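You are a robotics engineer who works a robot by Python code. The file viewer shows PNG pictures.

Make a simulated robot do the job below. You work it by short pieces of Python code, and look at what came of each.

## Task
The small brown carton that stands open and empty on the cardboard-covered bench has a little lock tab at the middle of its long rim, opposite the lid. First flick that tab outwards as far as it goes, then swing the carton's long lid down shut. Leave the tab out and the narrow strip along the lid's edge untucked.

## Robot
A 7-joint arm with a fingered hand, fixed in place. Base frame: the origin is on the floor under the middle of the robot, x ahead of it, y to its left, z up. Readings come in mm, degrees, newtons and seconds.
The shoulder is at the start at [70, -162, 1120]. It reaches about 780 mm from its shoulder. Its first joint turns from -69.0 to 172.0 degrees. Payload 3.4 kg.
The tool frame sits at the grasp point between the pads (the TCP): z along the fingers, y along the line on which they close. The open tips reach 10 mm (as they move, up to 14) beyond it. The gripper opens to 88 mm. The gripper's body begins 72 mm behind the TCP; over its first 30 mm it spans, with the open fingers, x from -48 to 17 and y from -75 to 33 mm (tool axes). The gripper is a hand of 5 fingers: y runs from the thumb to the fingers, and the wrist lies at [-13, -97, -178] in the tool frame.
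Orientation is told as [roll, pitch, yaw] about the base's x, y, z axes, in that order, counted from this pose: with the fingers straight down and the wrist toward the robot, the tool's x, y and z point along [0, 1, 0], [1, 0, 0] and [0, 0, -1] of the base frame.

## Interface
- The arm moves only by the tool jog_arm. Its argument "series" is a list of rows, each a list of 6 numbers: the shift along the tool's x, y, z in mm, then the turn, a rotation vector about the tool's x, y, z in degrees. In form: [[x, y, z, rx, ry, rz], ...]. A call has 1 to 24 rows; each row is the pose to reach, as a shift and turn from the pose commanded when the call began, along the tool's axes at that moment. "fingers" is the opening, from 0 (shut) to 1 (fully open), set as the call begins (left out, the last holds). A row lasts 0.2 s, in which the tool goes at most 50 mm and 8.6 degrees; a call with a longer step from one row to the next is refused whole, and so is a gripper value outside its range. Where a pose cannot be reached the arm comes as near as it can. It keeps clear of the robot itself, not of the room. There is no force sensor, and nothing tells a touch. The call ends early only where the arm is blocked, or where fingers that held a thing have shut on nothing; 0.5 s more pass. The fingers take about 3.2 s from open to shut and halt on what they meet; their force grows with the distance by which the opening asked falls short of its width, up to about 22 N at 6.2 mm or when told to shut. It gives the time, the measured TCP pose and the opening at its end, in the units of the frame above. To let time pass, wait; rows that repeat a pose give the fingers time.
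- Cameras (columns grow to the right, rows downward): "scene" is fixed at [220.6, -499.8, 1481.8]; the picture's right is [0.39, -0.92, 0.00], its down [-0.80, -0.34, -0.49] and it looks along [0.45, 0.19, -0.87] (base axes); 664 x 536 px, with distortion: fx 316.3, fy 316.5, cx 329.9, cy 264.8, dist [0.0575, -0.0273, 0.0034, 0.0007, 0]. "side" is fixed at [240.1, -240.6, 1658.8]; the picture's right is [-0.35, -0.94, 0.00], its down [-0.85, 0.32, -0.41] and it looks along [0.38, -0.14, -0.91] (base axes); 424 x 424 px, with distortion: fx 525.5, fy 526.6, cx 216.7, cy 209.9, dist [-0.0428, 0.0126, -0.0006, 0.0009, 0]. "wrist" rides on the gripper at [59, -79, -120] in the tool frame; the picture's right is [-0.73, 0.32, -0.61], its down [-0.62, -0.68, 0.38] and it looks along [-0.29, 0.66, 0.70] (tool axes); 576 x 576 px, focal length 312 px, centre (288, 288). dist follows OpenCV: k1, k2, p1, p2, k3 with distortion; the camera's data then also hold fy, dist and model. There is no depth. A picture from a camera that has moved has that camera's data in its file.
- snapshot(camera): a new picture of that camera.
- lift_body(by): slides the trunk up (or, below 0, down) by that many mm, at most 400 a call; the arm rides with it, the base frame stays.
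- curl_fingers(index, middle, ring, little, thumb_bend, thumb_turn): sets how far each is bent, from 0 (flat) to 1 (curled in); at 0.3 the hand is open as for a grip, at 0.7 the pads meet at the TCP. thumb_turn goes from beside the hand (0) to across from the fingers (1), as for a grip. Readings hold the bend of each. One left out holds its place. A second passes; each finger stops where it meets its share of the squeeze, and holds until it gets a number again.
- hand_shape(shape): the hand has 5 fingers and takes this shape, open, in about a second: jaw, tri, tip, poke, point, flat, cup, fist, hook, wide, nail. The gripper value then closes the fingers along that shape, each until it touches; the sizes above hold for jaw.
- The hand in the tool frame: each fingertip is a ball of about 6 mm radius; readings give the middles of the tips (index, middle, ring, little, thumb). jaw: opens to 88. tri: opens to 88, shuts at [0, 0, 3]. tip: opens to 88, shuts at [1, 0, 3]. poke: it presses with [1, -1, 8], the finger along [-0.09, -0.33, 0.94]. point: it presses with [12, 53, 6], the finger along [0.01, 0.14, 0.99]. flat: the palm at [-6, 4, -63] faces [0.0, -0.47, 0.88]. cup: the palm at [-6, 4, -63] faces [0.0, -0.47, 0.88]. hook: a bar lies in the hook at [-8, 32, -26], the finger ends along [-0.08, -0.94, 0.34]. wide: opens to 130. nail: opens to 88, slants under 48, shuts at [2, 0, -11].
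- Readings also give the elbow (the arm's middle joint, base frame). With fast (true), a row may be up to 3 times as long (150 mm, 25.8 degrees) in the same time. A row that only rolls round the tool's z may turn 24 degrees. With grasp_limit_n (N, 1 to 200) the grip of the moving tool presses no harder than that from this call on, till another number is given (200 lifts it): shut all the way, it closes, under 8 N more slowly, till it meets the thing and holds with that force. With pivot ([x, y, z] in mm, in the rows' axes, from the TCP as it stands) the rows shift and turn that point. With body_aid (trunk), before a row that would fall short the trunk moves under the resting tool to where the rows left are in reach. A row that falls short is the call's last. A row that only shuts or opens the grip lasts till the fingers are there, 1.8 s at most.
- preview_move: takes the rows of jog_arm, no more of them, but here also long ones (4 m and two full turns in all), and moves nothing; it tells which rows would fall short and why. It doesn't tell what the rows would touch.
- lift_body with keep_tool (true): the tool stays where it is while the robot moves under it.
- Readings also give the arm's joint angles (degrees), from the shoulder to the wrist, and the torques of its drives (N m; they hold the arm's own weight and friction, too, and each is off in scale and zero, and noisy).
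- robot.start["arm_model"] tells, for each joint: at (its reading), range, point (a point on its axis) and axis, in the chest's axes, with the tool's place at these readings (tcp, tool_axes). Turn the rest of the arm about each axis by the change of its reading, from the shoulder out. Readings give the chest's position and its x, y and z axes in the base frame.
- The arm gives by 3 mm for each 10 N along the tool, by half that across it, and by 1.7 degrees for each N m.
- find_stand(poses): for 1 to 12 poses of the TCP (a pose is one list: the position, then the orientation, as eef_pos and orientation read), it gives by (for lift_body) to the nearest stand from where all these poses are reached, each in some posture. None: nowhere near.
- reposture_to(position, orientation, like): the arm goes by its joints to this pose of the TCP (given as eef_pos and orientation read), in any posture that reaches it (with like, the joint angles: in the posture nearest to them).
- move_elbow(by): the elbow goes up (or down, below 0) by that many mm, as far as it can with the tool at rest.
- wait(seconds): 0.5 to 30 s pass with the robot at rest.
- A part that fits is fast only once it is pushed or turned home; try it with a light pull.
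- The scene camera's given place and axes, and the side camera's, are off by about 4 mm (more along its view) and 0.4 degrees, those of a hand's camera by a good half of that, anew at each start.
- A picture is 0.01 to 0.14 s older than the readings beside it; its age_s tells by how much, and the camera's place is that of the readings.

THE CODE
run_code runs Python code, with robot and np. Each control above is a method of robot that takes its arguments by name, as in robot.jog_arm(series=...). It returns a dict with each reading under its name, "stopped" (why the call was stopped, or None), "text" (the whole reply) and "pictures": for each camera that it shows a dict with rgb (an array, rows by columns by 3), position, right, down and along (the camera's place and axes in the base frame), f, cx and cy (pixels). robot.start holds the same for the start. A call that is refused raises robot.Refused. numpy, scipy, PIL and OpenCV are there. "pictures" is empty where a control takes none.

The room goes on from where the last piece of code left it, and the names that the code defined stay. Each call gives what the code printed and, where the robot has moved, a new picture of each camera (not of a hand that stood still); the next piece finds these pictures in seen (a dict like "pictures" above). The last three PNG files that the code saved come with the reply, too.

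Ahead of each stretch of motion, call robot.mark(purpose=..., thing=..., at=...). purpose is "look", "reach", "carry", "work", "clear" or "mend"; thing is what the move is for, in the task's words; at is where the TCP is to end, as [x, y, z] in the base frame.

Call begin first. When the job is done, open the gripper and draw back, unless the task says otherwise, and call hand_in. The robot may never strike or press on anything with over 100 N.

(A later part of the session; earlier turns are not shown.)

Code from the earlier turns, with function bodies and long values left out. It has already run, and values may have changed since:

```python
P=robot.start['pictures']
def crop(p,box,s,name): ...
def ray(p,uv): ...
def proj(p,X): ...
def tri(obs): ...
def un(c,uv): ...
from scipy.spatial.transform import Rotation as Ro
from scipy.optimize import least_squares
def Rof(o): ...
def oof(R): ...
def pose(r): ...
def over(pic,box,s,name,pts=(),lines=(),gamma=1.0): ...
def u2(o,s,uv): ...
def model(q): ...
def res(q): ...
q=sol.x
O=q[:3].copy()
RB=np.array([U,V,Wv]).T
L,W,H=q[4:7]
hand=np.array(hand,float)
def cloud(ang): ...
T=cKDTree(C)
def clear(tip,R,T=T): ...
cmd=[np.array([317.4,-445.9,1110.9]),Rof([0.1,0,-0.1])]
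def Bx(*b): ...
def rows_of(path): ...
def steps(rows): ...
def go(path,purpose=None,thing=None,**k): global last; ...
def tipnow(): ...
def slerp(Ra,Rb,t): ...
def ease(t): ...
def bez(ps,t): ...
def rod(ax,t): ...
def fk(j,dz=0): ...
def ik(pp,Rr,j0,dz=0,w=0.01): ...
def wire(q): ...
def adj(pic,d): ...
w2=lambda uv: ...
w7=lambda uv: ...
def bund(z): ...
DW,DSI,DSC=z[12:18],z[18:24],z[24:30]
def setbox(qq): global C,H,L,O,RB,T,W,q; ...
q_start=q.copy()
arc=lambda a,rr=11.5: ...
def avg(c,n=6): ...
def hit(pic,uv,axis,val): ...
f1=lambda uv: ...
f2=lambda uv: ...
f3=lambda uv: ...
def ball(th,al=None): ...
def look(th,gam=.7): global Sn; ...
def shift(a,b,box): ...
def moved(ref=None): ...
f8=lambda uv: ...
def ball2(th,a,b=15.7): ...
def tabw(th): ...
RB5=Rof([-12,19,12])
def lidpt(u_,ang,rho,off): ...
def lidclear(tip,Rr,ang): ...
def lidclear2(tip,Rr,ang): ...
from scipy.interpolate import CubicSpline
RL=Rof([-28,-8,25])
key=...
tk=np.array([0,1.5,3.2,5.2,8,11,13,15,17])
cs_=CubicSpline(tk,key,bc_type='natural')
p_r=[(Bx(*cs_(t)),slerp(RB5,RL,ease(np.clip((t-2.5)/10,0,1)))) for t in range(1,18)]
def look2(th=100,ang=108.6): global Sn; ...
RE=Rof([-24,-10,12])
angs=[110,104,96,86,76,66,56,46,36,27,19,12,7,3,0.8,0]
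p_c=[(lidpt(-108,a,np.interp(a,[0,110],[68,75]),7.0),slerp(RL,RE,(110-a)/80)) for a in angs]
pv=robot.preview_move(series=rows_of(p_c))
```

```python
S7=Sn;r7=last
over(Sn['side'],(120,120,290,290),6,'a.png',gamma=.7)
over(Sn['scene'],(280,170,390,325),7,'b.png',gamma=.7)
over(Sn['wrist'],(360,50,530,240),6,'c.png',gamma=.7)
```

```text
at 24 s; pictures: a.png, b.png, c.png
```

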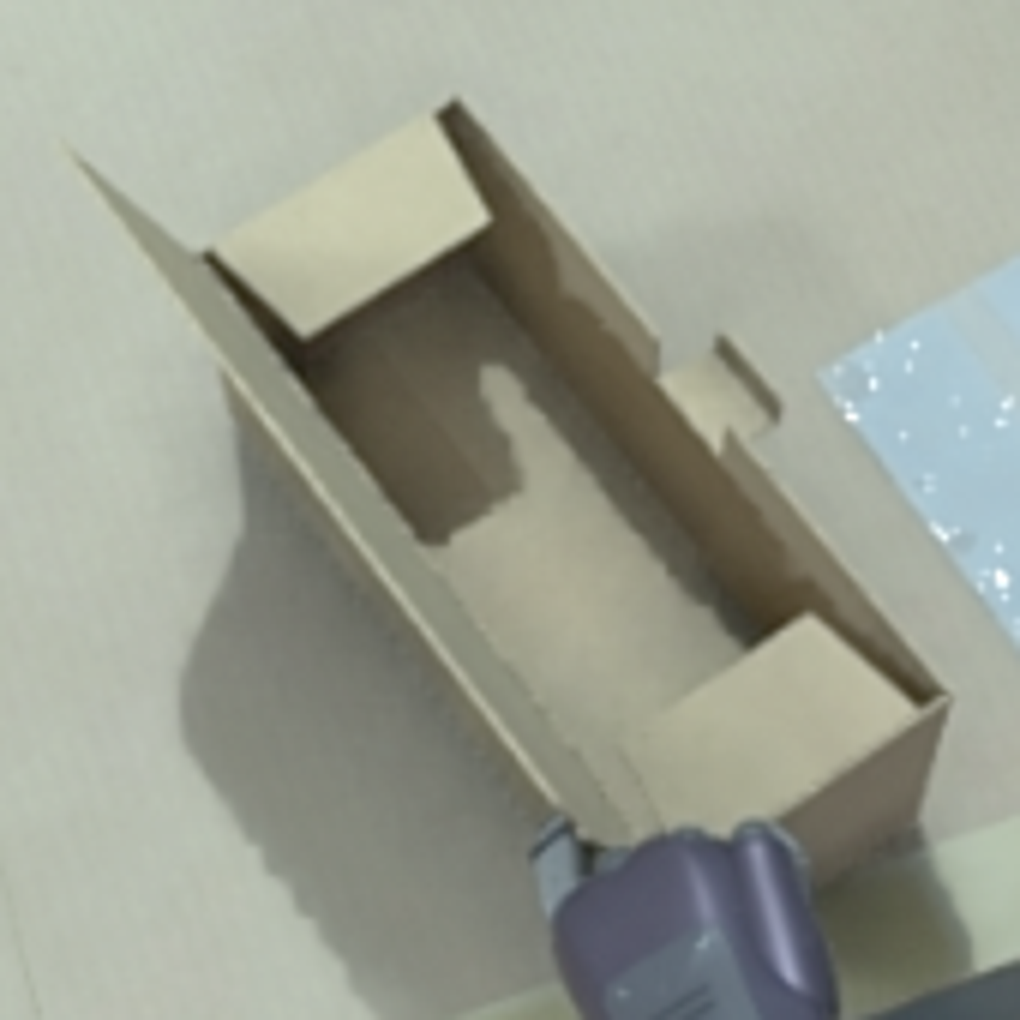

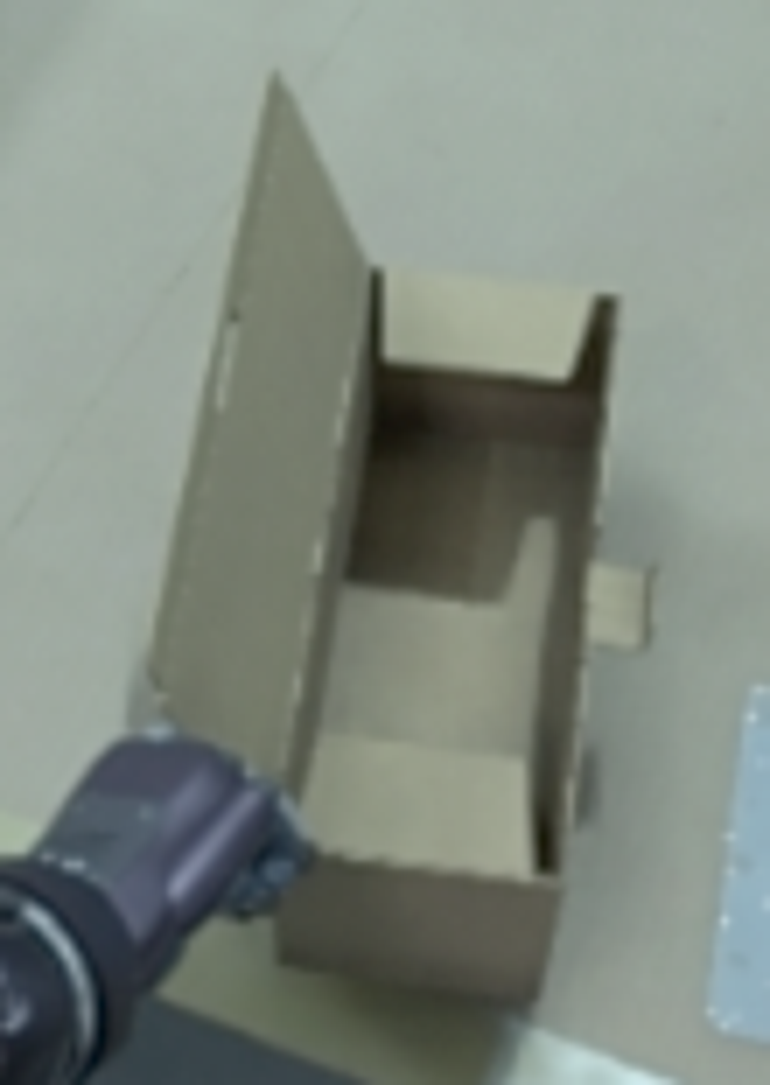

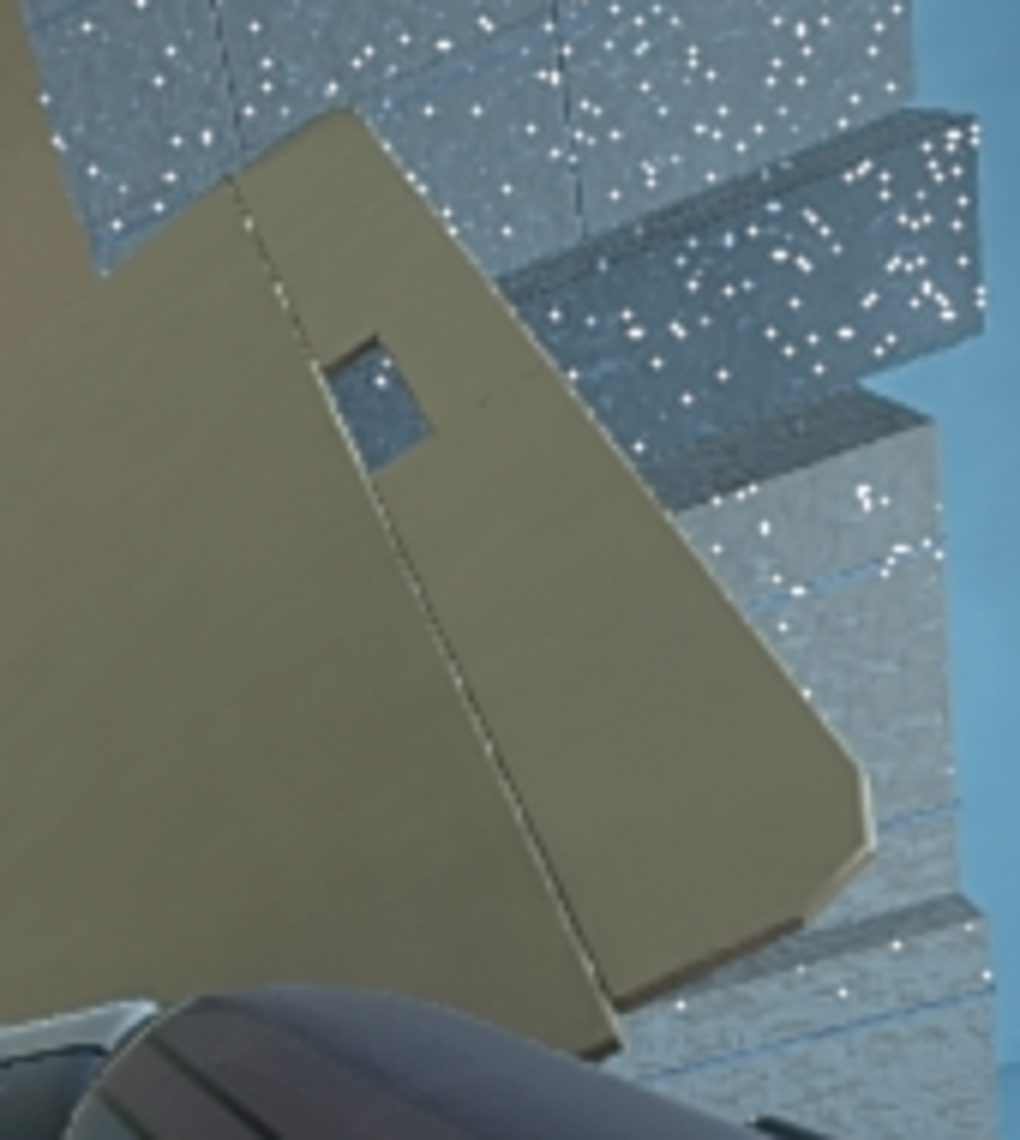

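```python
def fitbox(ob,q_=None,verbose=True):
    q_=q.copy() if q_ is None else q_.copy()
    def mk(v):
        qq=q_.copy();qq[[0,1,3,7]]=v;return qq
    def f(v):
        M=model(mk(v));return np.concatenate([(proj(pic,M[k])[0]-uv)/w for k,pic,uv,w in ob])
    s=least_squares(f,q_[[0,1,3,7]]);qq=mk(s.x)
    cen=lambda x:x[:2]+x[5]/2*np.array([-np.sin(x[3]),np.cos(x[3])])
    print('O',s.x[:2].round(1),'yaw,lid',np.degrees(s.x[2:]).round(1),'centre moved',(cen(qq)-cen(q_start)).round(1),'turned',np.degrees(qq[3]-q_start[3]).round(1),'res',s.fun.round(1))
    return qq
a_=lambda uv:u2((120,120),6,uv);b_=lambda uv:u2((280,170),7,uv);c_=lambda uv:u2((360,50),6,uv)
ob=[(k,Sn['side'],a_(uv),1) for k,uv in dict(FR=(459,96),FL=(203,253),NR=(952,696),bNR=(918,826)).items()]
ob+=[(k,Sn['scene'],b_(uv),1) for k,uv in dict(FR=(620,296),FL=(367,266),NR=(562,878),bNR=(535,1004),bNL=(277,965),foldN=(152,692)).items()]
ob+=[(k,Sn['wrist'],uv,2) for k,uv in dict(foldF=c_((230,175)),foldN=c_((622,1047)),FL=w2((640,294)),bNL=w2((295,688)),NR=w2((686,801)),bNR=w2((448,819))).items()]
q7=fitbox(ob)
over(Sn['wrist'],(0,0,576,576),2,'a.png',lines=wire(q7)[:2],gamma=.7)
setbox(q7)
p,R=pose(last)
for t in last['fingertips']: print((RB.T@(p+R@np.array(t)-O)).round(1))
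for uv,u_ in (((865,765),-113),((805,920),-118),((622,1047),-120.8),((350,105),113),((230,175),120.8)):
    h=hit(Sn['wrist'],c_(uv),0,u_);print(h,np.hypot(h[1]-W,h[2]).round(1),np.degrees(np.arctan2(h[2],W-h[1])).round(1))
# bench front edge
for uv in ((0,383),(200,316),(330,265)):
    o,v=ray(adj(P['side'],DSI),uv);print((o+v*(725-o[2])/v[2]).round())
print({k:v.round() for k,v in model(q7).items()})
```

```text
O [ 626.1 -416.5] yaw,lid [ 15.3 109.2] centre moved [ -2.7 -45.5] turned 18.4 res [ 0.4  1.2 -0.1  1.3 -0.6  0.3 -0.6 -1.2  0.4  0.6  0.8  0.8 -0.3  1.2  0.2 -0.3  0.1  0.2  0.1  1.5  1.1 -0.8  3.  -2.   0.4  1.   2.3  0.1  0.6
 -0.3  1.9 -0.4]
[-90.  108.5   8.9]
[-156.6  114.    50.5]
[-160.7  104.2   59.2]
[-162.8   96.2   65.8]
[-119.1  122.1   22.9]
[-113.   135.2  104. ] 111.5 111.2
[-118.   129.1   99.3] 105.0 109.0
[-120.8  125.4   88.5] 93.6 109.0
[113.  129.7 105.4] 111.0 108.2
[120.8 126.2  88.5] 93.9 109.4
[459.  78. 725.]
[ 450. -284.  725.]
[ 455. -543.  725.]
{'NL': array([ 485., -357.,  829.]), 'NR': array([ 510., -448.,  829.]), 'FR': array([ 743., -385.,  829.]), 'FL': array([ 718., -293.,  829.]), 'bNL': array([ 485., -357.,  725.]), 'bNR': array([ 510., -448.,  725.]), 'foldN': array([ 476., -326.,  919.]), 'foldF': array([ 709., -263.,  919.]), 'tbF': array([ 642., -412.,  829.]), 'tbN': array([ 610., -421.,  829.]), 'ttF': array([ 637., -400.,  828.]), 'ttN': array([ 608., -408.,  828.])}
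at 24 s; pictures: a.png
```

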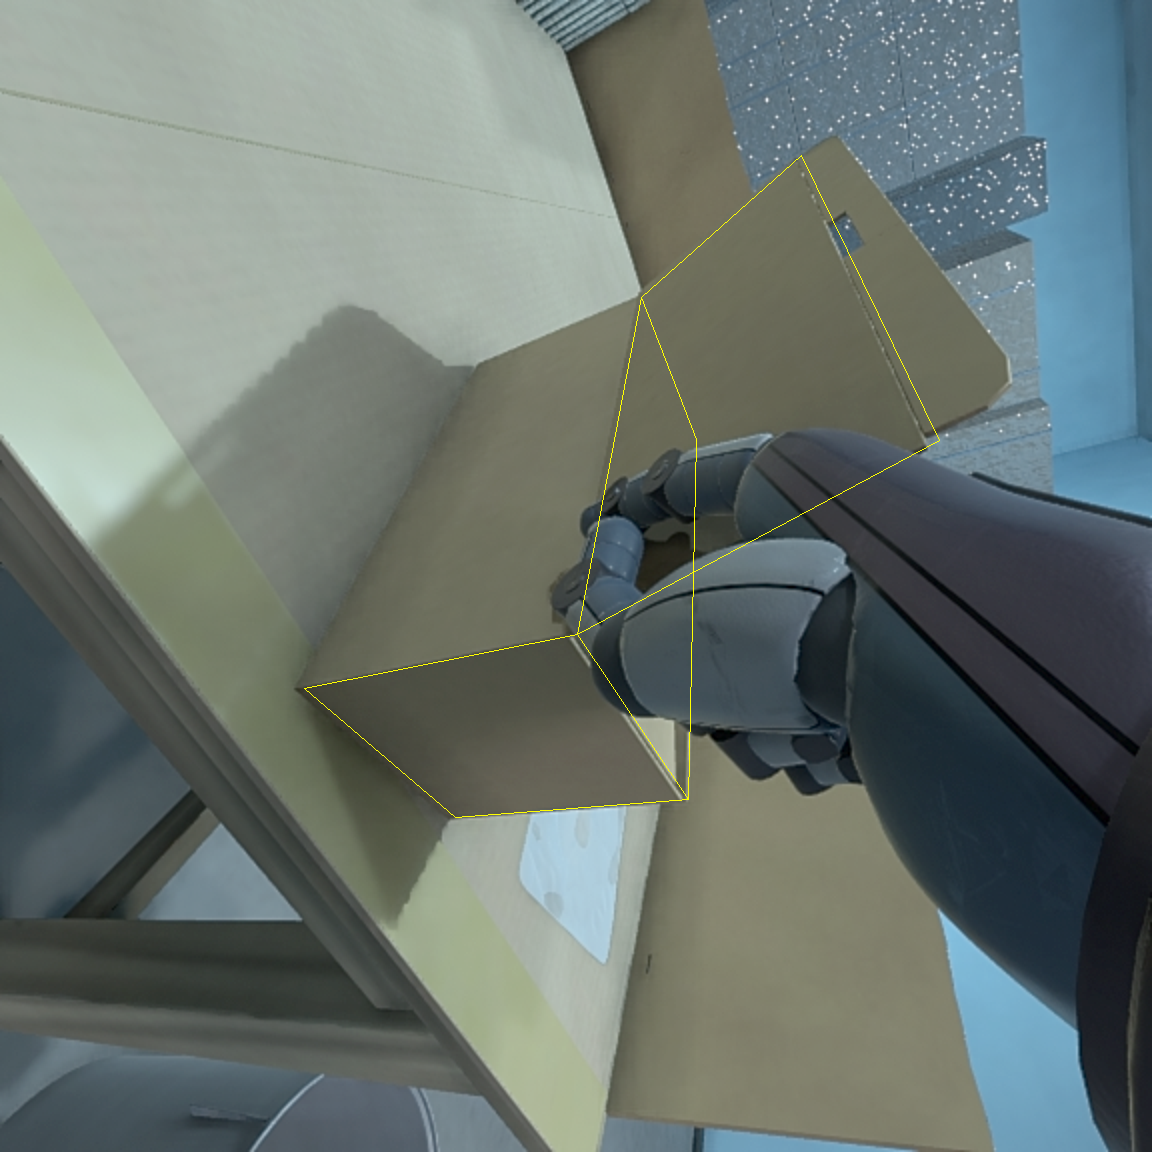

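```python
def frame(qq):
    a=qq[3];return qq[:3].copy(),np.array([[np.cos(a),np.sin(a),0],[-np.sin(a),np.cos(a),0],[0,0,1]]).T
def pinch(qq,al,psi,u_=-108,rho=66,back=0,off=0):
    O_,B_=frame(qq);t=np.radians(al);s=np.radians(psi)
    n=np.array([0,np.sin(t),np.cos(t)]);rr=np.array([0,-np.cos(t),np.sin(t)]);uu=np.array([1.,0,0])
    zt=-np.cos(s)*rr+np.sin(s)*uu;Rr=B_@np.array([np.cross(n,zt),n,zt]).T
    return O_+B_@(np.array([u_,W,0.5])+rho*rr+off*n-back*zt),Rr
jn=np.array(last['joint angles'])
def track(poses,j):
    out=[]
    for pp,Rr in poses:
        j,e=ik(pp,Rr,j);out.append((j,e))
    return out
for psi in (45,60,75,90):
    pg,Rg=pinch(q7,109,psi,back=50)
    ps_=[(cmd[0]+(pg-cmd[0])*t,slerp(cmd[1],Rg,t)) for t in np.linspace(0,1,9)[1:]]+[pinch(q7,109,psi)]+[pinch(q_start,a,psi) for a in (109,90,65,42)]
    tr=track(ps_,jn);print(psi,oof(Rg).round(),np.degrees(Ro.from_matrix(Rg@cmd[1].T).magnitude()).round(),oof(ps_[-1][1]).round())
    for j,e in tr[3::4][:2]+tr[8:]: print('   ',j.round(),round(e,1),fk(j)[2][3].round(),fk(j)[2][5].round())
```

```text
45 [-45.  19. 105.] 100.0 [-45. -48.  87.]
    [  81.   91. -102.  119.   55.  -21.  -25.] 0.0 [  89. -471. 1110.] [ 317. -374. 1022.]
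    [  88.   89.  -95.  110.  115.  -47. -119.] 0.0 [ 101. -470. 1116.] [ 354. -407. 1084.]
    [  84.   82.  -97.  100.  118.  -43. -125.] 0.0 [ 141. -464. 1109.] [ 391. -409. 1050.]
    [ 78.  73. -90. 115.  69. -39. -59.] 0.0 [ 187. -448. 1095.] [ 393. -292. 1050.]
    [ 67.  79. -81. 107. 111. -26. -94.] 0.0 [ 152. -459. 1089.] [ 389. -362. 1030.]
    [  30.   76.  -47.   90.  163.  -39. -138.] 0.0 [ 134. -456. 1047.] [ 385. -438.  970.]
    [  14.   59.  -20.   70.  164.  -62. -135.] 0.0 [ 137. -421.  963.] [ 383. -479.  892.]
60 [-60.  19. 105.] 104.0 [-60. -48.  87.]
    [  73.   93. -101.  120.   14.  -13.    9.] 0.0 [  78. -472. 1111.] [ 295. -377.  997.]
    [ -9. 106. -24. 110.  -2.  26. -10.] 0.0 [ 107. -461. 1191.] [ 320. -432. 1041.]
    [-41. 109.   5. 100.   7.  26. -16.] 0.0 [ 157. -454. 1177.] [ 364. -428. 1017.]
    [-60. 112.  30. 119.   6. -15.   0.] 0.0 [ 194. -442. 1163.] [ 361. -301. 1017.]
    [-66. 103.  35. 111.  56.   9. -45.] 0.0 [ 158. -459. 1134.] [ 358. -360.  995.]
    [-66. 112.  15.  96.  65.  51. -33.] 0.0 [ 194. -445. 1145.] [ 355. -421.  939.]
    [-66. 120.  -0.  93.  79.  75. -23.] 42.0 [ 221. -430. 1156.] [ 335. -443.  920.]
75 [-75.  19. 105.] 110.0 [-75. -48.  87.]
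    [  76.   93. -111.  120.  -47.  -16.   63.] 0.0 [  75. -472. 1108.] [ 278. -380.  967.]
    [  -2.   99.  -35.  105. -164.  -35.  138.] 0.0 [  94. -469. 1153.] [ 300. -456.  990.]
    [ -49.  108.    5.   97. -146.  -37.  127.] 0.0 [ 160. -456. 1161.] [ 348. -447.  978.]
    [-55. 135.  -1. 119. -62. -47.  68.] 0.0 [ 263. -382. 1220.] [ 340. -314.  978.]
    [-58. 128.  -2. 111. -81. -56.  95.] 0.0 [ 246. -406. 1195.] [ 338. -359.  953.]
    [-66. 123.   0. 101. -91. -72. 122.] 14.0 [ 235. -420. 1163.] [ 331. -402.  919.]
    [-66. 118.   0. 100. -91. -78. 140.] 55.2 [ 214. -434. 1153.] [ 314. -419.  910.]
90 [-90.  19. 105.] 116.0 [-90. -48.  87.]
    [  68.   91. -111.  117.  -73.  -28.   83.] 0.0 [  84. -471. 1103.] [ 265. -382.  935.]
    [  68.   90. -107.   95. -161.  -48.  121.] 0.0 [  91. -471. 1102.] [ 295. -477.  935.]
    [  70.   83. -106.   89. -161.  -46.  125.] 0.0 [ 130. -465. 1089.] [ 343. -464.  935.]
    [  73.   77. -111.  114.  -82.  -23.   50.] 0.0 [ 155. -458. 1082.] [ 330. -328.  935.]
    [  72.   77. -115.  107. -104.  -39.   86.] 0.0 [ 155. -457. 1079.] [ 328. -359.  908.]
    [  65.   73. -116.   95. -106.  -63.  110.] 0.0 [ 170. -449. 1060.] [ 327. -383.  860.]
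    [  55.   66. -113.   85. -100.  -81.  128.] 0.0 [ 186. -434. 1026.] [ 327. -385.  810.]
at 24 s; pictures: none, as the robot has not moved
```

```python
PSI=42;UP=-103;RHO=70
TIP=np.array([11.5,52.5,0.])
t0=RB.T@(tipnow()-O);print(t0.round(1))
ret=[(Bx(*(t0+np.array(d))),cmd[1]) for d in [(-5,8,2),(-20,22,12),(-42,36,34),(-60,46,60),(-68,52,78)]]
print([(round(clear(*x,T)[0]),round(T.query(x[0])[0]-6)) for x in ret])
tr=track([(tp-Rr@TIP,Rr) for tp,Rr in ret],jn);ja=tr[-1][0];print(ja.round(),tr[-1][1])
pg,Rg=pinch(q7,109,PSI,UP,RHO,back=75)
jb,e=ik(pg,Rg,np.array([80,85,-100,112,-62,45,58.]));print(jb.round(),e,pg.round(),oof(Rg).round())
for t in np.linspace(0,1,11):
    a,b,ps2=fk(ja+(jb-ja)*t);print((RB.T@(a+b@TIP-O)).round(),oof(b).round(),round(clear(a+b@TIP,b,T)[0]),round(T.query(a+b@TIP)[0]-6))
ps_=[pinch(q7,109,PSI,UP,RHO)]+[pinch(q7+(q_start-q7)*t,109,PSI,UP,RHO) for t in (.33,.66,1)]+[pinch(q_start,a,PSI,UP,RHO) for a in (100,90,75,60,45,35)]
for j,e in track(ps_,jb): print('   ',j.round(),round(e,1),fk(j)[2][3].round(),fk(j)[2][5].round())
```

```text
[-91.  107.1   9.6]
[(2, 9), (18, 19), (34, 28), (47, 38), (54, 44)]
[  97.   97. -113.  144.   25.  -61.   48.] 5.557692667233404
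[ 89.  90. -91. 112. -68.  54.  69.] 0.0009950805465751473 [ 443. -326.  948.] [-42.  19. 105.]
[-156.  156.   86.] [-23. -10.  12.] 50 40
[-116.  161.  128.] [-27. -21.  20.] 40 29
[-90. 176. 167.] [-33. -29.  32.] 59 68
[-75. 196. 198.] [-41. -33.  46.] 84 104
[-71. 219. 215.] [-50. -33.  60.] 106 132
[-76. 240. 218.] [-57. -28.  74.] 114 148
[-86. 254. 207.] [-60. -21.  84.] 113 151
[-100.  257.  184.] [-60. -11.  91.] 103 140
[-117.  246.  154.] [-56.  -1.  97.] 87 117
[-138.  221.  123.] [-50.   9. 102.] 62 85
[-162.  183.   95.] [-42.  19. 105.] 43 60
    [ 83.  80. -94.  99. -65.  47.  60.] 0.0 [ 150. -461. 1108.] [ 402. -403. 1060.]
    [ 84.  78. -95. 105. -78.  42.  79.] 0.0 [ 160. -458. 1108.] [ 401. -365. 1060.]
    [ 84.  75. -96. 110. -92.  40. 100.] 0.0 [ 176. -453. 1107.] [ 402. -327. 1060.]
    [  84.   71.  -95.  113. -107.   41.  121.] 0.0 [ 198. -444. 1103.] [ 405. -289. 1060.]
    [ 81.  74. -93. 110. -91.  34. 108.] 0.0 [ 178. -452. 1101.] [ 403. -325. 1053.]
    [ 74.  77. -87. 104. -67.  30.  87.] 0.0 [ 162. -457. 1095.] [ 401. -363. 1040.]
    [ 58.  78. -75.  95. -30.  33.  55.] 0.0 [ 150. -459. 1079.] [ 398. -414. 1008.]
    [ 46.  76. -67.  83.  -5.  46.  37.] 0.0 [ 151. -455. 1057.] [ 396. -455.  963.]
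    [ 39.  70. -63.  69.   8.  61.  32.] 0.0 [ 163. -442. 1026.] [ 395. -483.  910.]
    [ 36.  64. -61.  58.  13.  72.  33.] 0.0 [ 175. -428. 1000.] [ 394. -494.  871.]
at 24 s; pictures: none, as the robot has not moved
```

```python
pg,Rg=pinch(q7,109,PSI,UP,RHO,back=68)
ds=[(-3,7,2),(-12,18,10),(-27,30,26),(-42,42,48),(-52,50,70),(-57,54,88),(-58,55,96)]
fr=[0,0.01,.06,.15,.25,.32,.35]
ret=[(Bx(*(t0+np.array(d))),slerp(cmd[1],Rg,f)) for d,f in zip(ds,fr)]
print([(round(clear(*x,T)[0]),round(T.query(x[0])[0]-6)) for x in ret],steps(rows_of(ret)))
fr=[0,0.02,.08,.16,.24,.31,.35]
ret=[(Bx(*(t0+np.array(d))),slerp(cmd[1],Rg,f)) for d,f in zip(ds,fr)]
print([(round(clear(*x,T)[0]),round(T.query(x[0])[0]-6)) for x in ret],steps(rows_of(ret)))
tr=track([(tp-Rr@TIP,Rr) for tp,Rr in ret],jn);ja=tr[-1][0]
for j,e in tr:print(j.round(),round(e,1))
jb,e=ik(pg,Rg,np.array([80,85,-100,112,-62,45,58.]))
for t in np.linspace(0,1,11):
    a,b,ps2=fk(ja+(jb-ja)*t);print((RB.T@(a+b@TIP-O)).round(),oof(b).round(),round(clear(a+b@TIP,b,T)[0]),round(T.query(a+b@TIP)[0]-6))
print(robot.preview_move(series=rows_of(ret))['text'])
```

```text
[(0, 9), (10, 16), (23, 22), (34, 28), (40, 33), (44, 35), (46, 35)] (np.float64(27.25831451135598), np.float64(9.925428655720236))
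[(0, 9), (10, 16), (23, 22), (34, 28), (40, 33), (44, 35), (46, 35)] (np.float64(27.35197612604983), np.float64(7.940129847714962))
[  76.   82. -106.  123.   12.  -50.   60.] 0.0
[  76.   84. -105.  126.   12.  -51.   58.] 0.0
[  78.   89. -105.  130.   14.  -48.   50.] 0.0
[  79.   94. -102.  134.   21.  -44.   37.] 0.0
[ 79.  98. -96. 135.  31. -39.  21.] 0.0
[ 78. 101. -91. 135.  44. -36.   5.] 0.0
[ 77. 102. -88. 134.  51. -35.  -4.] 0.0
[-149.  162.  106.] [-36.  -4.  46.] 46 35
[-117.  158.  144.] [-44. -12.  49.] 48 38
[-96. 165. 178.] [-52. -18.  56.] 72 72
[-85. 181. 205.] [-59. -21.  65.] 92 103
[-83. 202. 219.] [-64. -20.  75.] 102 125
[-88. 222. 220.] [-67. -17.  84.] 107 138
[-97. 238. 207.] [-67. -12.  92.] 105 139
[-110.  244.  183.] [-64.  -5.  98.] 96 128
[-125.  237.  152.] [-58.   2. 102.] 83 107
[-140.  216.  119.] [-51.  10. 104.] 57 80
[-157.  181.   90.] [-42.  19. 105.] 36 57
every row is in reach
fingertips at the last pose, as now bent (base frame): [[440.0, -299.0, 934.0], [388.0, -335.0, 981.0], [391.0, -342.0, 992.0], [396.0, -347.0, 1000.0], [409.0, -308.0, 948.0]]
at 24 s; pictures: scene, wrist, side
```

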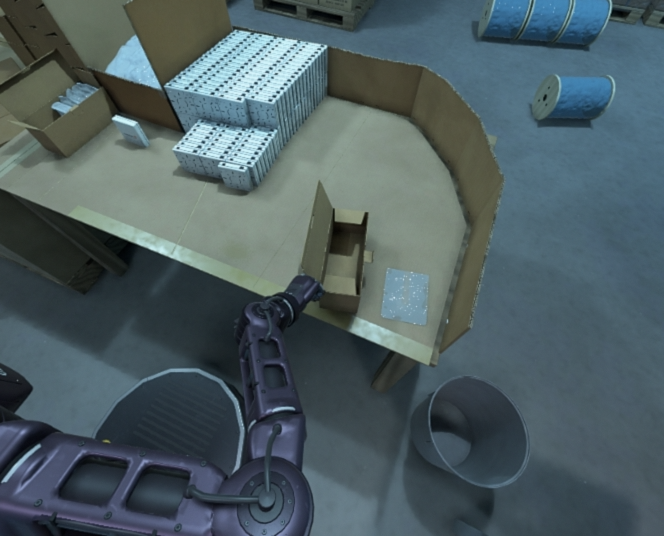

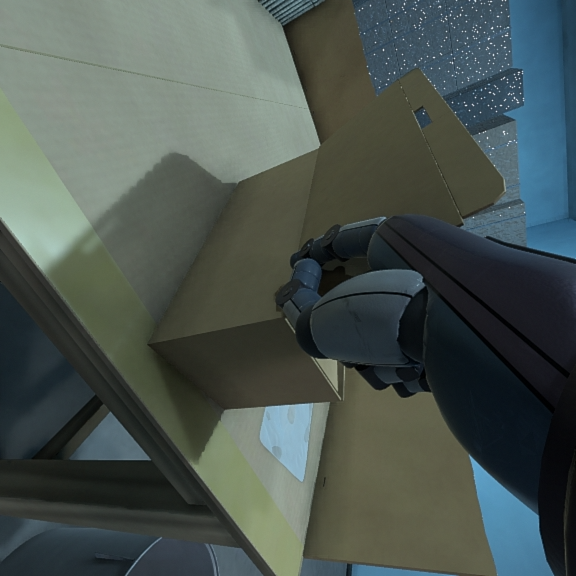

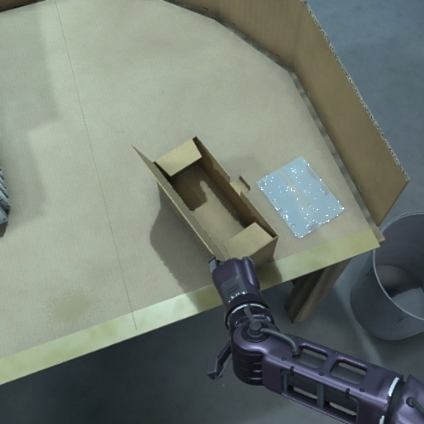

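```python
tb=RB.T@(pg+Rg@TIP-O)
N=20;j=jn.copy();turn=[]
for i in range(1,N+1):
    t=i/N;s_=np.clip((i-1.5)/(N-1.5),0,1);s_=.75*s_+.25*ease(s_)
    tp=Bx(*bez([t0,t0+[-14,36,5],t0+[-70,50,40],tb],t))
    jt=jn+(jb-jn)*s_
    def f(v):
        a,b,_=fk(np.r_[v,jt[4:]]);return np.r_[a+b@TIP-tp,.05*(v-jt[:4])]
    v=least_squares(f,j[:4]).x;j=np.r_[v,jt[4:]];Rr=fk(j)[1]
    e0=Ro.from_matrix(cmd[1]@fk(jn)[1].T).as_rotvec()
    Rr=Ro.from_rotvec(e0*(1-s_)).as_matrix()@Ro.from_matrix(Rr).as_matrix()
    if i==N:Rr=Rg
    turn.append((tp,Rr));print(j.round(),oof(Rr).round(),round(clear(tp,Rr,T)[0]),round(T.query(tp)[0]-6),(tp+Rr@(hand[13,:3]-TIP)).round())
print(steps(rows_of(turn)))
def tcp(pl): return [(pp+Rr@TIP,Rr) for pp,Rr in pl]
rest=tcp([pinch(q7,109,PSI,UP,RHO),pinch(q_start,109,PSI,UP,RHO),pinch(q_start,75,PSI,UP,RHO),pinch(q_start,38,PSI,UP,RHO)])
print(robot.preview_move(series=rows_of(turn+rest))['text'])
```

```text
[  76.   82. -106.  122.   12.  -49.   60.] [-24. -10.  12.] -1 7 [ 335. -270.  911.]
[  76.   84. -106.  123.   11.  -47.   60.] [-24. -11.  14.] 3 11 [ 328. -271.  910.]
[  75.   85. -106.  123.    7.  -43.   60.] [-24. -12.  17.] 7 15 [ 319. -278.  907.]
[  75.   87. -107.  123.    3.  -38.   60.] [-24. -14.  21.] 11 18 [ 310. -287.  905.]
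[  74.   89. -107.  122.   -1.  -32.   61.] [-25. -15.  25.] 14 21 [ 301. -296.  902.]
[  74.   91. -108.  122.   -5.  -27.   61.] [-27. -16.  30.] 17 24 [ 293. -307.  900.]
[  74.   92. -108.  121.  -10.  -21.   62.] [-28. -17.  35.] 20 27 [ 286. -319.  899.]
[  74.   93. -107.  119.  -14.  -15.   62.] [-30. -17.  40.] 23 29 [ 281. -332.  899.]
[  74.   94. -107.  118.  -19.   -9.   63.] [-32. -16.  46.] 25 31 [ 277. -345.  900.]
[  74.   95. -106.  116.  -24.   -3.   63.] [-35. -15.  52.] 25 34 [ 276. -359.  902.]
[  75.   96. -105.  115.  -29.    3.   64.] [-37. -14.  58.] 25 37 [ 276. -373.  907.]
[  76.   96. -104.  113.  -34.   10.   64.] [-39. -12.  64.] 24 40 [ 278. -387.  914.]
[  78.   96. -103.  112.  -39.   16.   65.] [-40.  -9.  70.] 23 43 [ 281. -399.  922.]
[  79.   96. -101.  111.  -43.   22.   65.] [-42.  -5.  76.] 22 46 [ 287. -409.  933.]
[  81.   96. -100.  110.  -48.   28.   66.] [-43.  -2.  81.] 20 48 [ 294. -418.  945.]
[ 82.  95. -98. 110. -53.  33.  66.] [-43.   2.  86.] 22 51 [ 301. -424.  959.]
[ 84.  94. -96. 110. -57.  39.  67.] [-43.   6.  91.] 24 53 [ 310. -428.  974.]
[ 86.  93. -94. 110. -61.  44.  67.] [-43.  11.  96.] 26 55 [ 319. -429.  990.]
[ 87.  91. -93. 111. -65.  48.  68.] [-43.  15. 101.] 31 56 [ 328. -427. 1006.]
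[ 89.  89. -91. 111. -68.  53.  68.] [-42.  19. 105.] 36 57 [ 337. -423. 1022.]
(np.float64(11.733636478091515), np.float64(6.591734614924468))
every row is in reach
fingertips at the last pose, as now bent (base frame): [[506.0, -288.0, 909.0], [485.0, -362.0, 893.0], [491.0, -373.0, 899.0], [496.0, -381.0, 904.0], [488.0, -315.0, 897.0]]
at 24 s; pictures: scene, wrist, side
```

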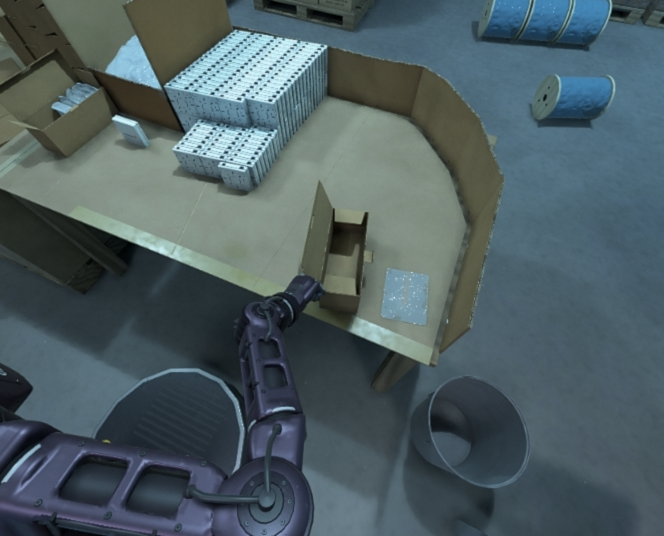

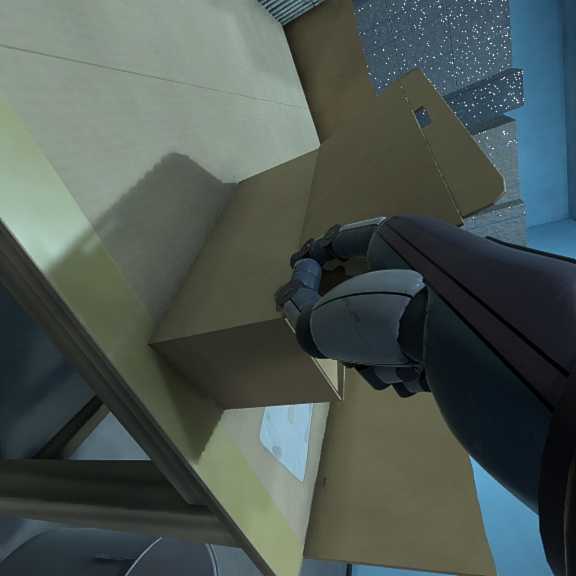

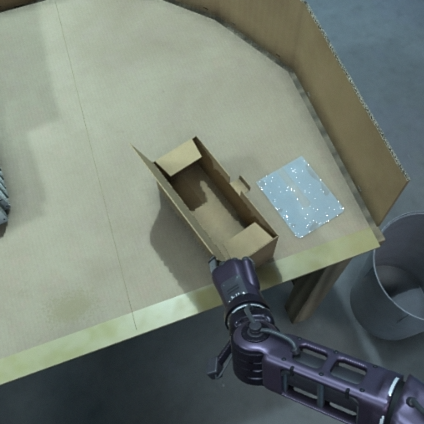

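```python
go(turn,"mend","carton")
if last['stopped'] is None and np.linalg.norm(np.array(last['eef_pos'])-pg)<5:
    last=robot.hand_shape(shape="tri");print(last['text'])
def look3(th=100):
    global Sn
    Sn={c:avg(c,3) for c in ('side','wrist','scene')}
    p,R=pose(last);t=[np.r_[p+R@np.array(last['fingertips'][i]),6] for i in (0,1,4)]
    over(Sn['wrist'],(0,0,576,576),2,'a.png',t,lines=wire(q)[:2]+tabw(th),gamma=.7)
    over(Sn['scene'],(255,160,390,325),7,'b.png',t,lines=wire(q)[:2],gamma=.7)
    over(Sn['side'],(100,115,290,305),6,'c.png',t,lines=wire(q)[:2],gamma=.7)
look3()
```

```text
t: 29.5
eef_pos: [445.9, -325.2, 943.8]
orientation: [-42.0, 18.9, 105.4]
grip_width: 0.0
shape: point
bend: [0.29, 1.0, 1.0, 1.0, 0.98, 0.87]
fingertips: [[12.1, 53.0, 0.1], [-7.9, -5.6, -48.5], [-20.8, -7.6, -52.8], [-31.0, -8.0, -55.7], [15.2, 26.0, -22.0]]
joint angles: [71.2, 89.4, -73.2, 112.3, -68.9, 53.0, 69.1]
joint torques: [5.47, 3.24, 5.87, 0.21, 0.24, -0.55, 0.06]
elbow: [101.3, -468.1, 1117.6]
joints allow a turn about the tool's z of: [140.0, -40.0]
trunk travel left (down, up): [-606.0, 334.0]
chest position: [-0.2, -3.6, 1119.8]
chest axes: [[1.0, 0.0, -0.0001], [0.0, 1.0, 0.0024], [0.0001, -0.0024, 1.0]]
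stopped None err [-1.6  0.9  0.6] [0.1 0.  0.1] tip in box [-158.5  182.6   90.8]
t: 30.4
eef_pos: [446.0, -325.2, 943.8]
orientation: [-42.0, 18.9, 105.4]
grip_width: 80.7
shape: tri
bend: [0.3, 0.33, 0.97, 0.97, 0.33, 0.97]
fingertips: [[7.2, 49.9, 2.0], [-7.3, 47.3, 4.4], [-21.7, -7.5, -49.1], [-30.3, -7.0, -51.6], [1.3, -45.9, 3.1]]
joint angles: [71.2, 89.4, -73.2, 112.3, -68.9, 53.0, 69.1]
joint torques: [5.97, 3.74, 5.81, 0.65, 0.33, -0.49, 0.02]
elbow: [101.3, -468.1, 1117.6]
trunk travel left (down, up): [-606.0, 334.0]
chest position: [-0.2, -3.6, 1119.8]
chest axes: [[1.0, 0.0, -0.0001], [0.0, 1.0, 0.0024], [0.0001, -0.0024, 1.0]]
at 31 s; pictures: scene, wrist, side, a.png, b.png, c.png
```

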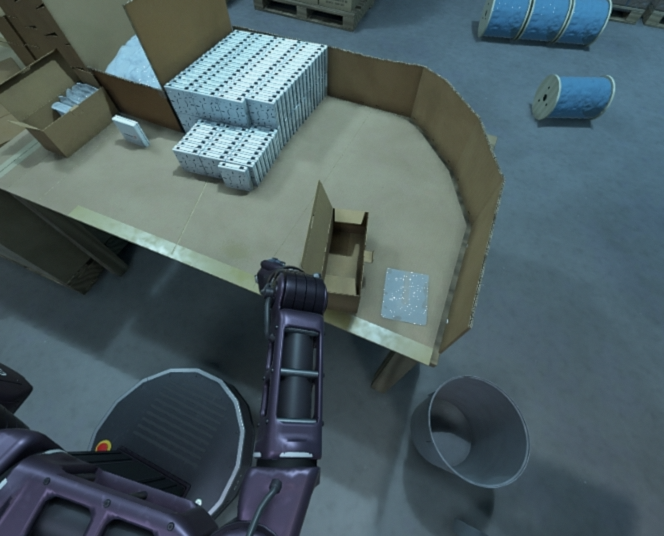

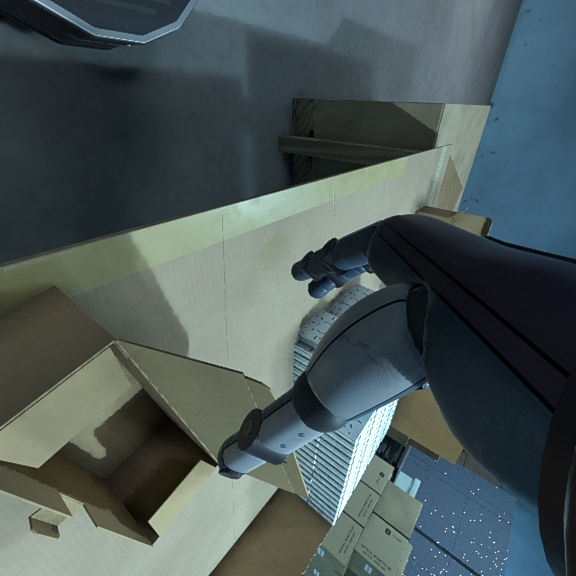

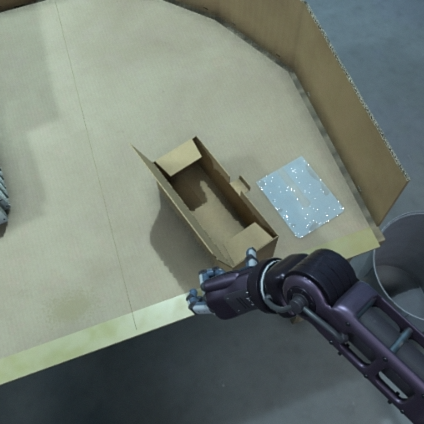

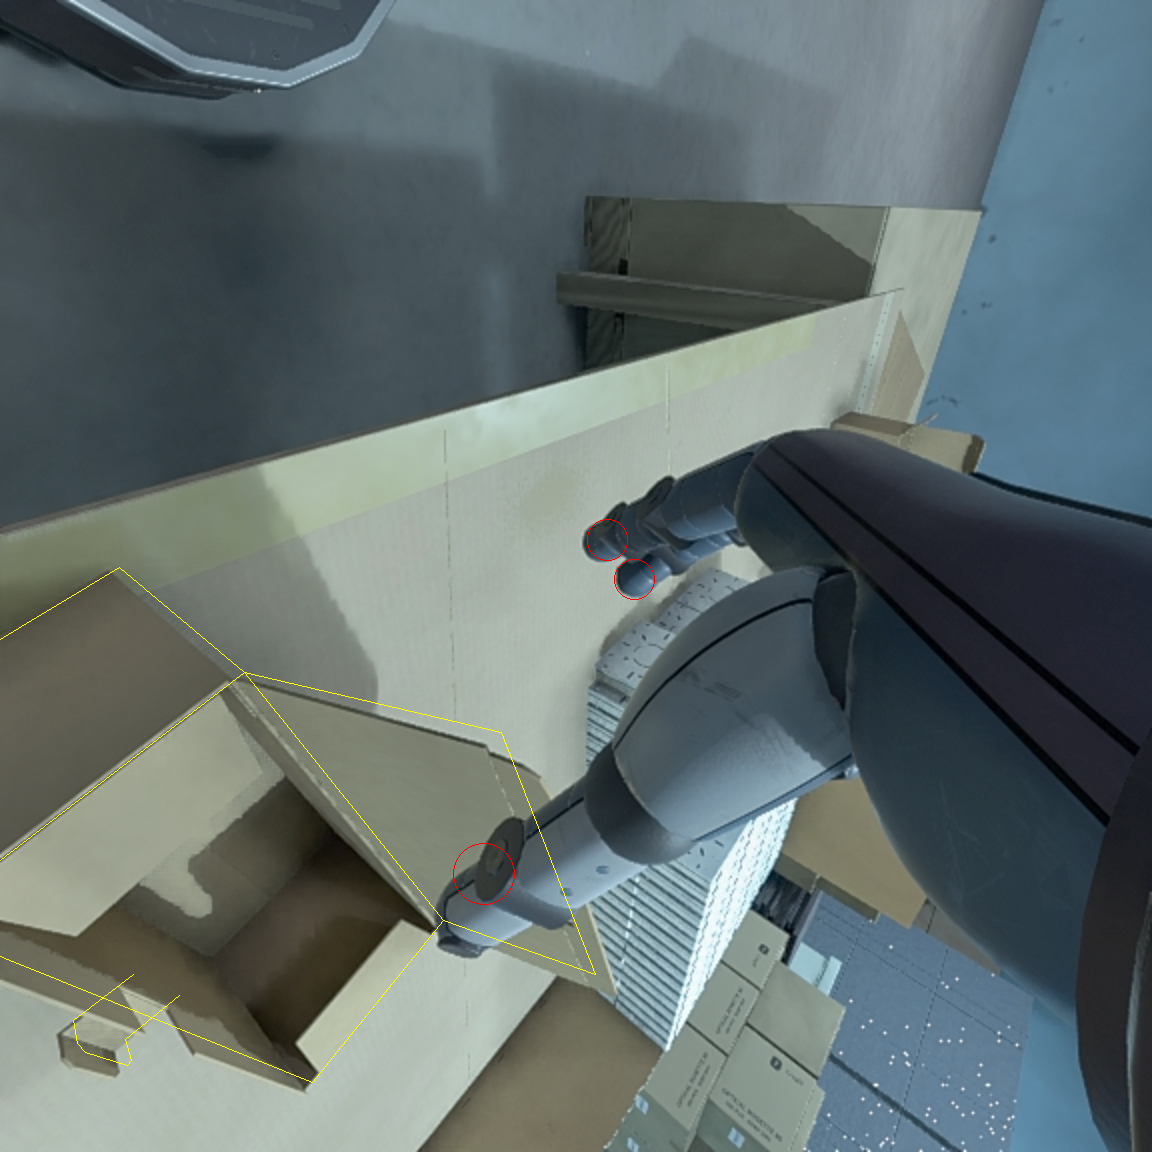

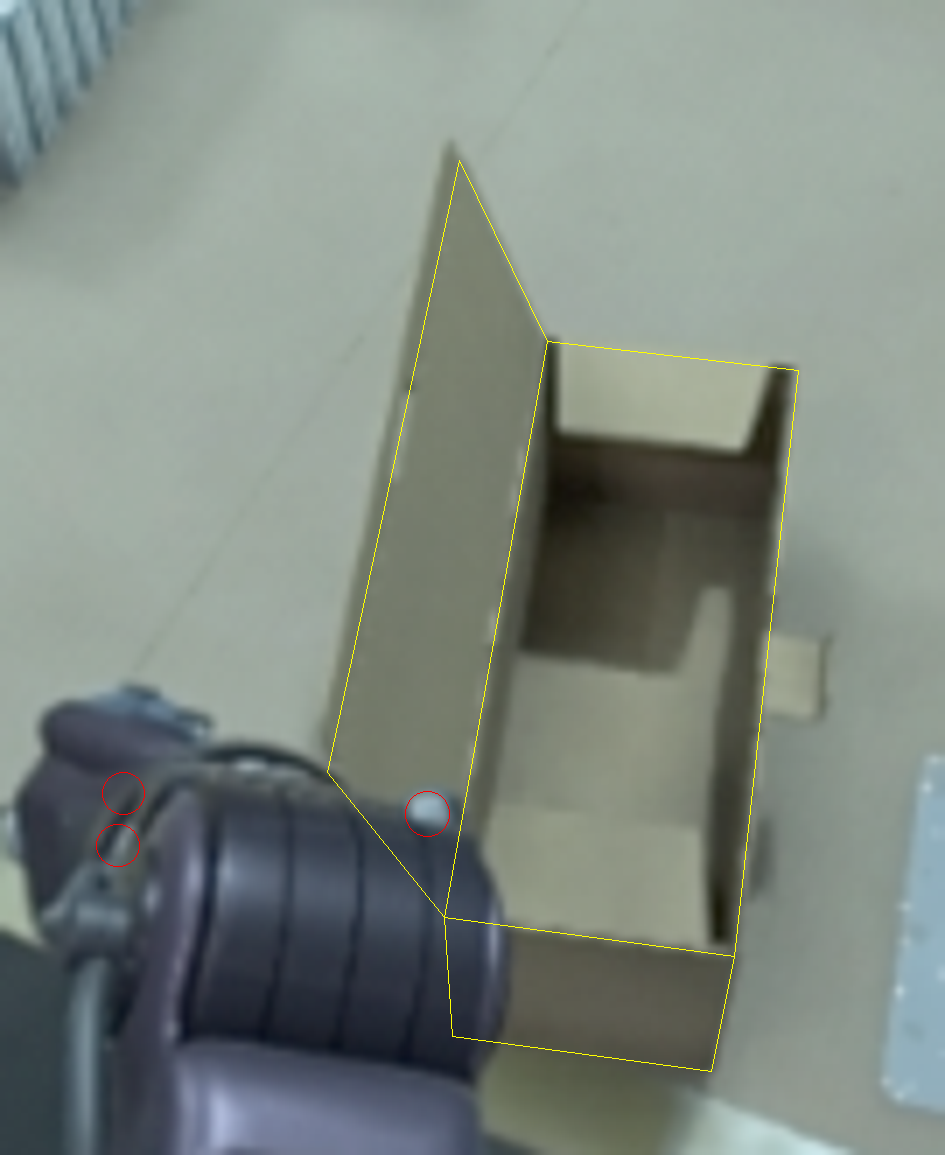

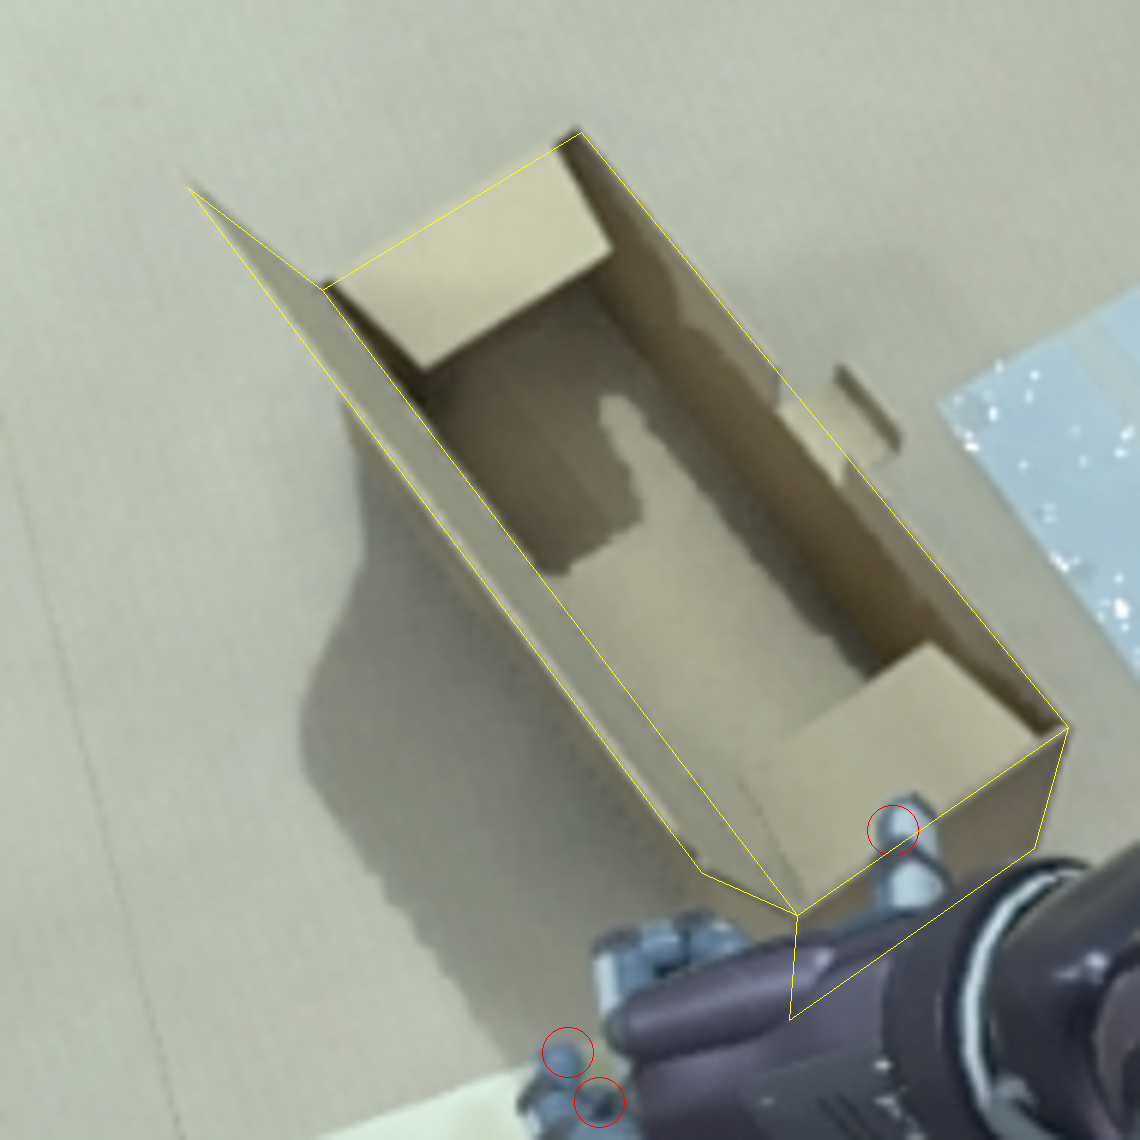

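```python
q[8]=94.5
ob=[(k,Sn['wrist'],w2(uv),1) for k,uv in dict(NL=(231,681),foldN=(487,746),FR=(306,1091),bNL=(105,571),foldF=(593,987)).items()]
q8=fitbox(ob)
robot.mark(purpose="mend",thing="carton",at=pinch(q8,109,PSI,UP,RHO)[0].round(1).tolist())
last=robot.curl_fingers(index=.55,middle=.55,ring=.4,little=.35,thumb_bend=.55,thumb_turn=1.0);print(last['text'])
setbox(q8);look3()
```

```text
O [ 626.7 -420.9] yaw,lid [ 15.3 108.3] centre moved [ -2.1 -49.8] turned 18.5 res [ 0.2 -0.3 -1.6 -0.  -0.6 -0.3  1.6  0.8 -2.9 -2. ]
t: 32.0
eef_pos: [446.0, -325.3, 943.8]
orientation: [-42.0, 18.9, 105.4]
grip_width: 31.9
shape: fingers
bend: [0.54, 0.55, 0.78, 0.79, 0.54, 1.0]
fingertips: [[4.4, 23.3, 4.6], [-8.5, 23.4, 2.3], [-21.8, 5.4, -21.9], [-33.1, 3.6, -30.0], [-0.3, -23.7, 2.2]]
joint angles: [71.2, 89.4, -73.2, 112.3, -68.9, 53.0, 69.1]
joint torques: [5.75, 3.81, 6.04, 1.02, 0.31, -0.51, 0.01]
elbow: [101.3, -468.1, 1117.6]
trunk travel left (down, up): [-606.0, 334.0]
chest position: [-0.2, -3.6, 1119.8]
chest axes: [[1.0, 0.0, -0.0001], [0.0, 1.0, 0.0024], [0.0001, -0.0024, 1.0]]
at 32 s; pictures: scene, wrist, side, a.png, b.png, c.png
```

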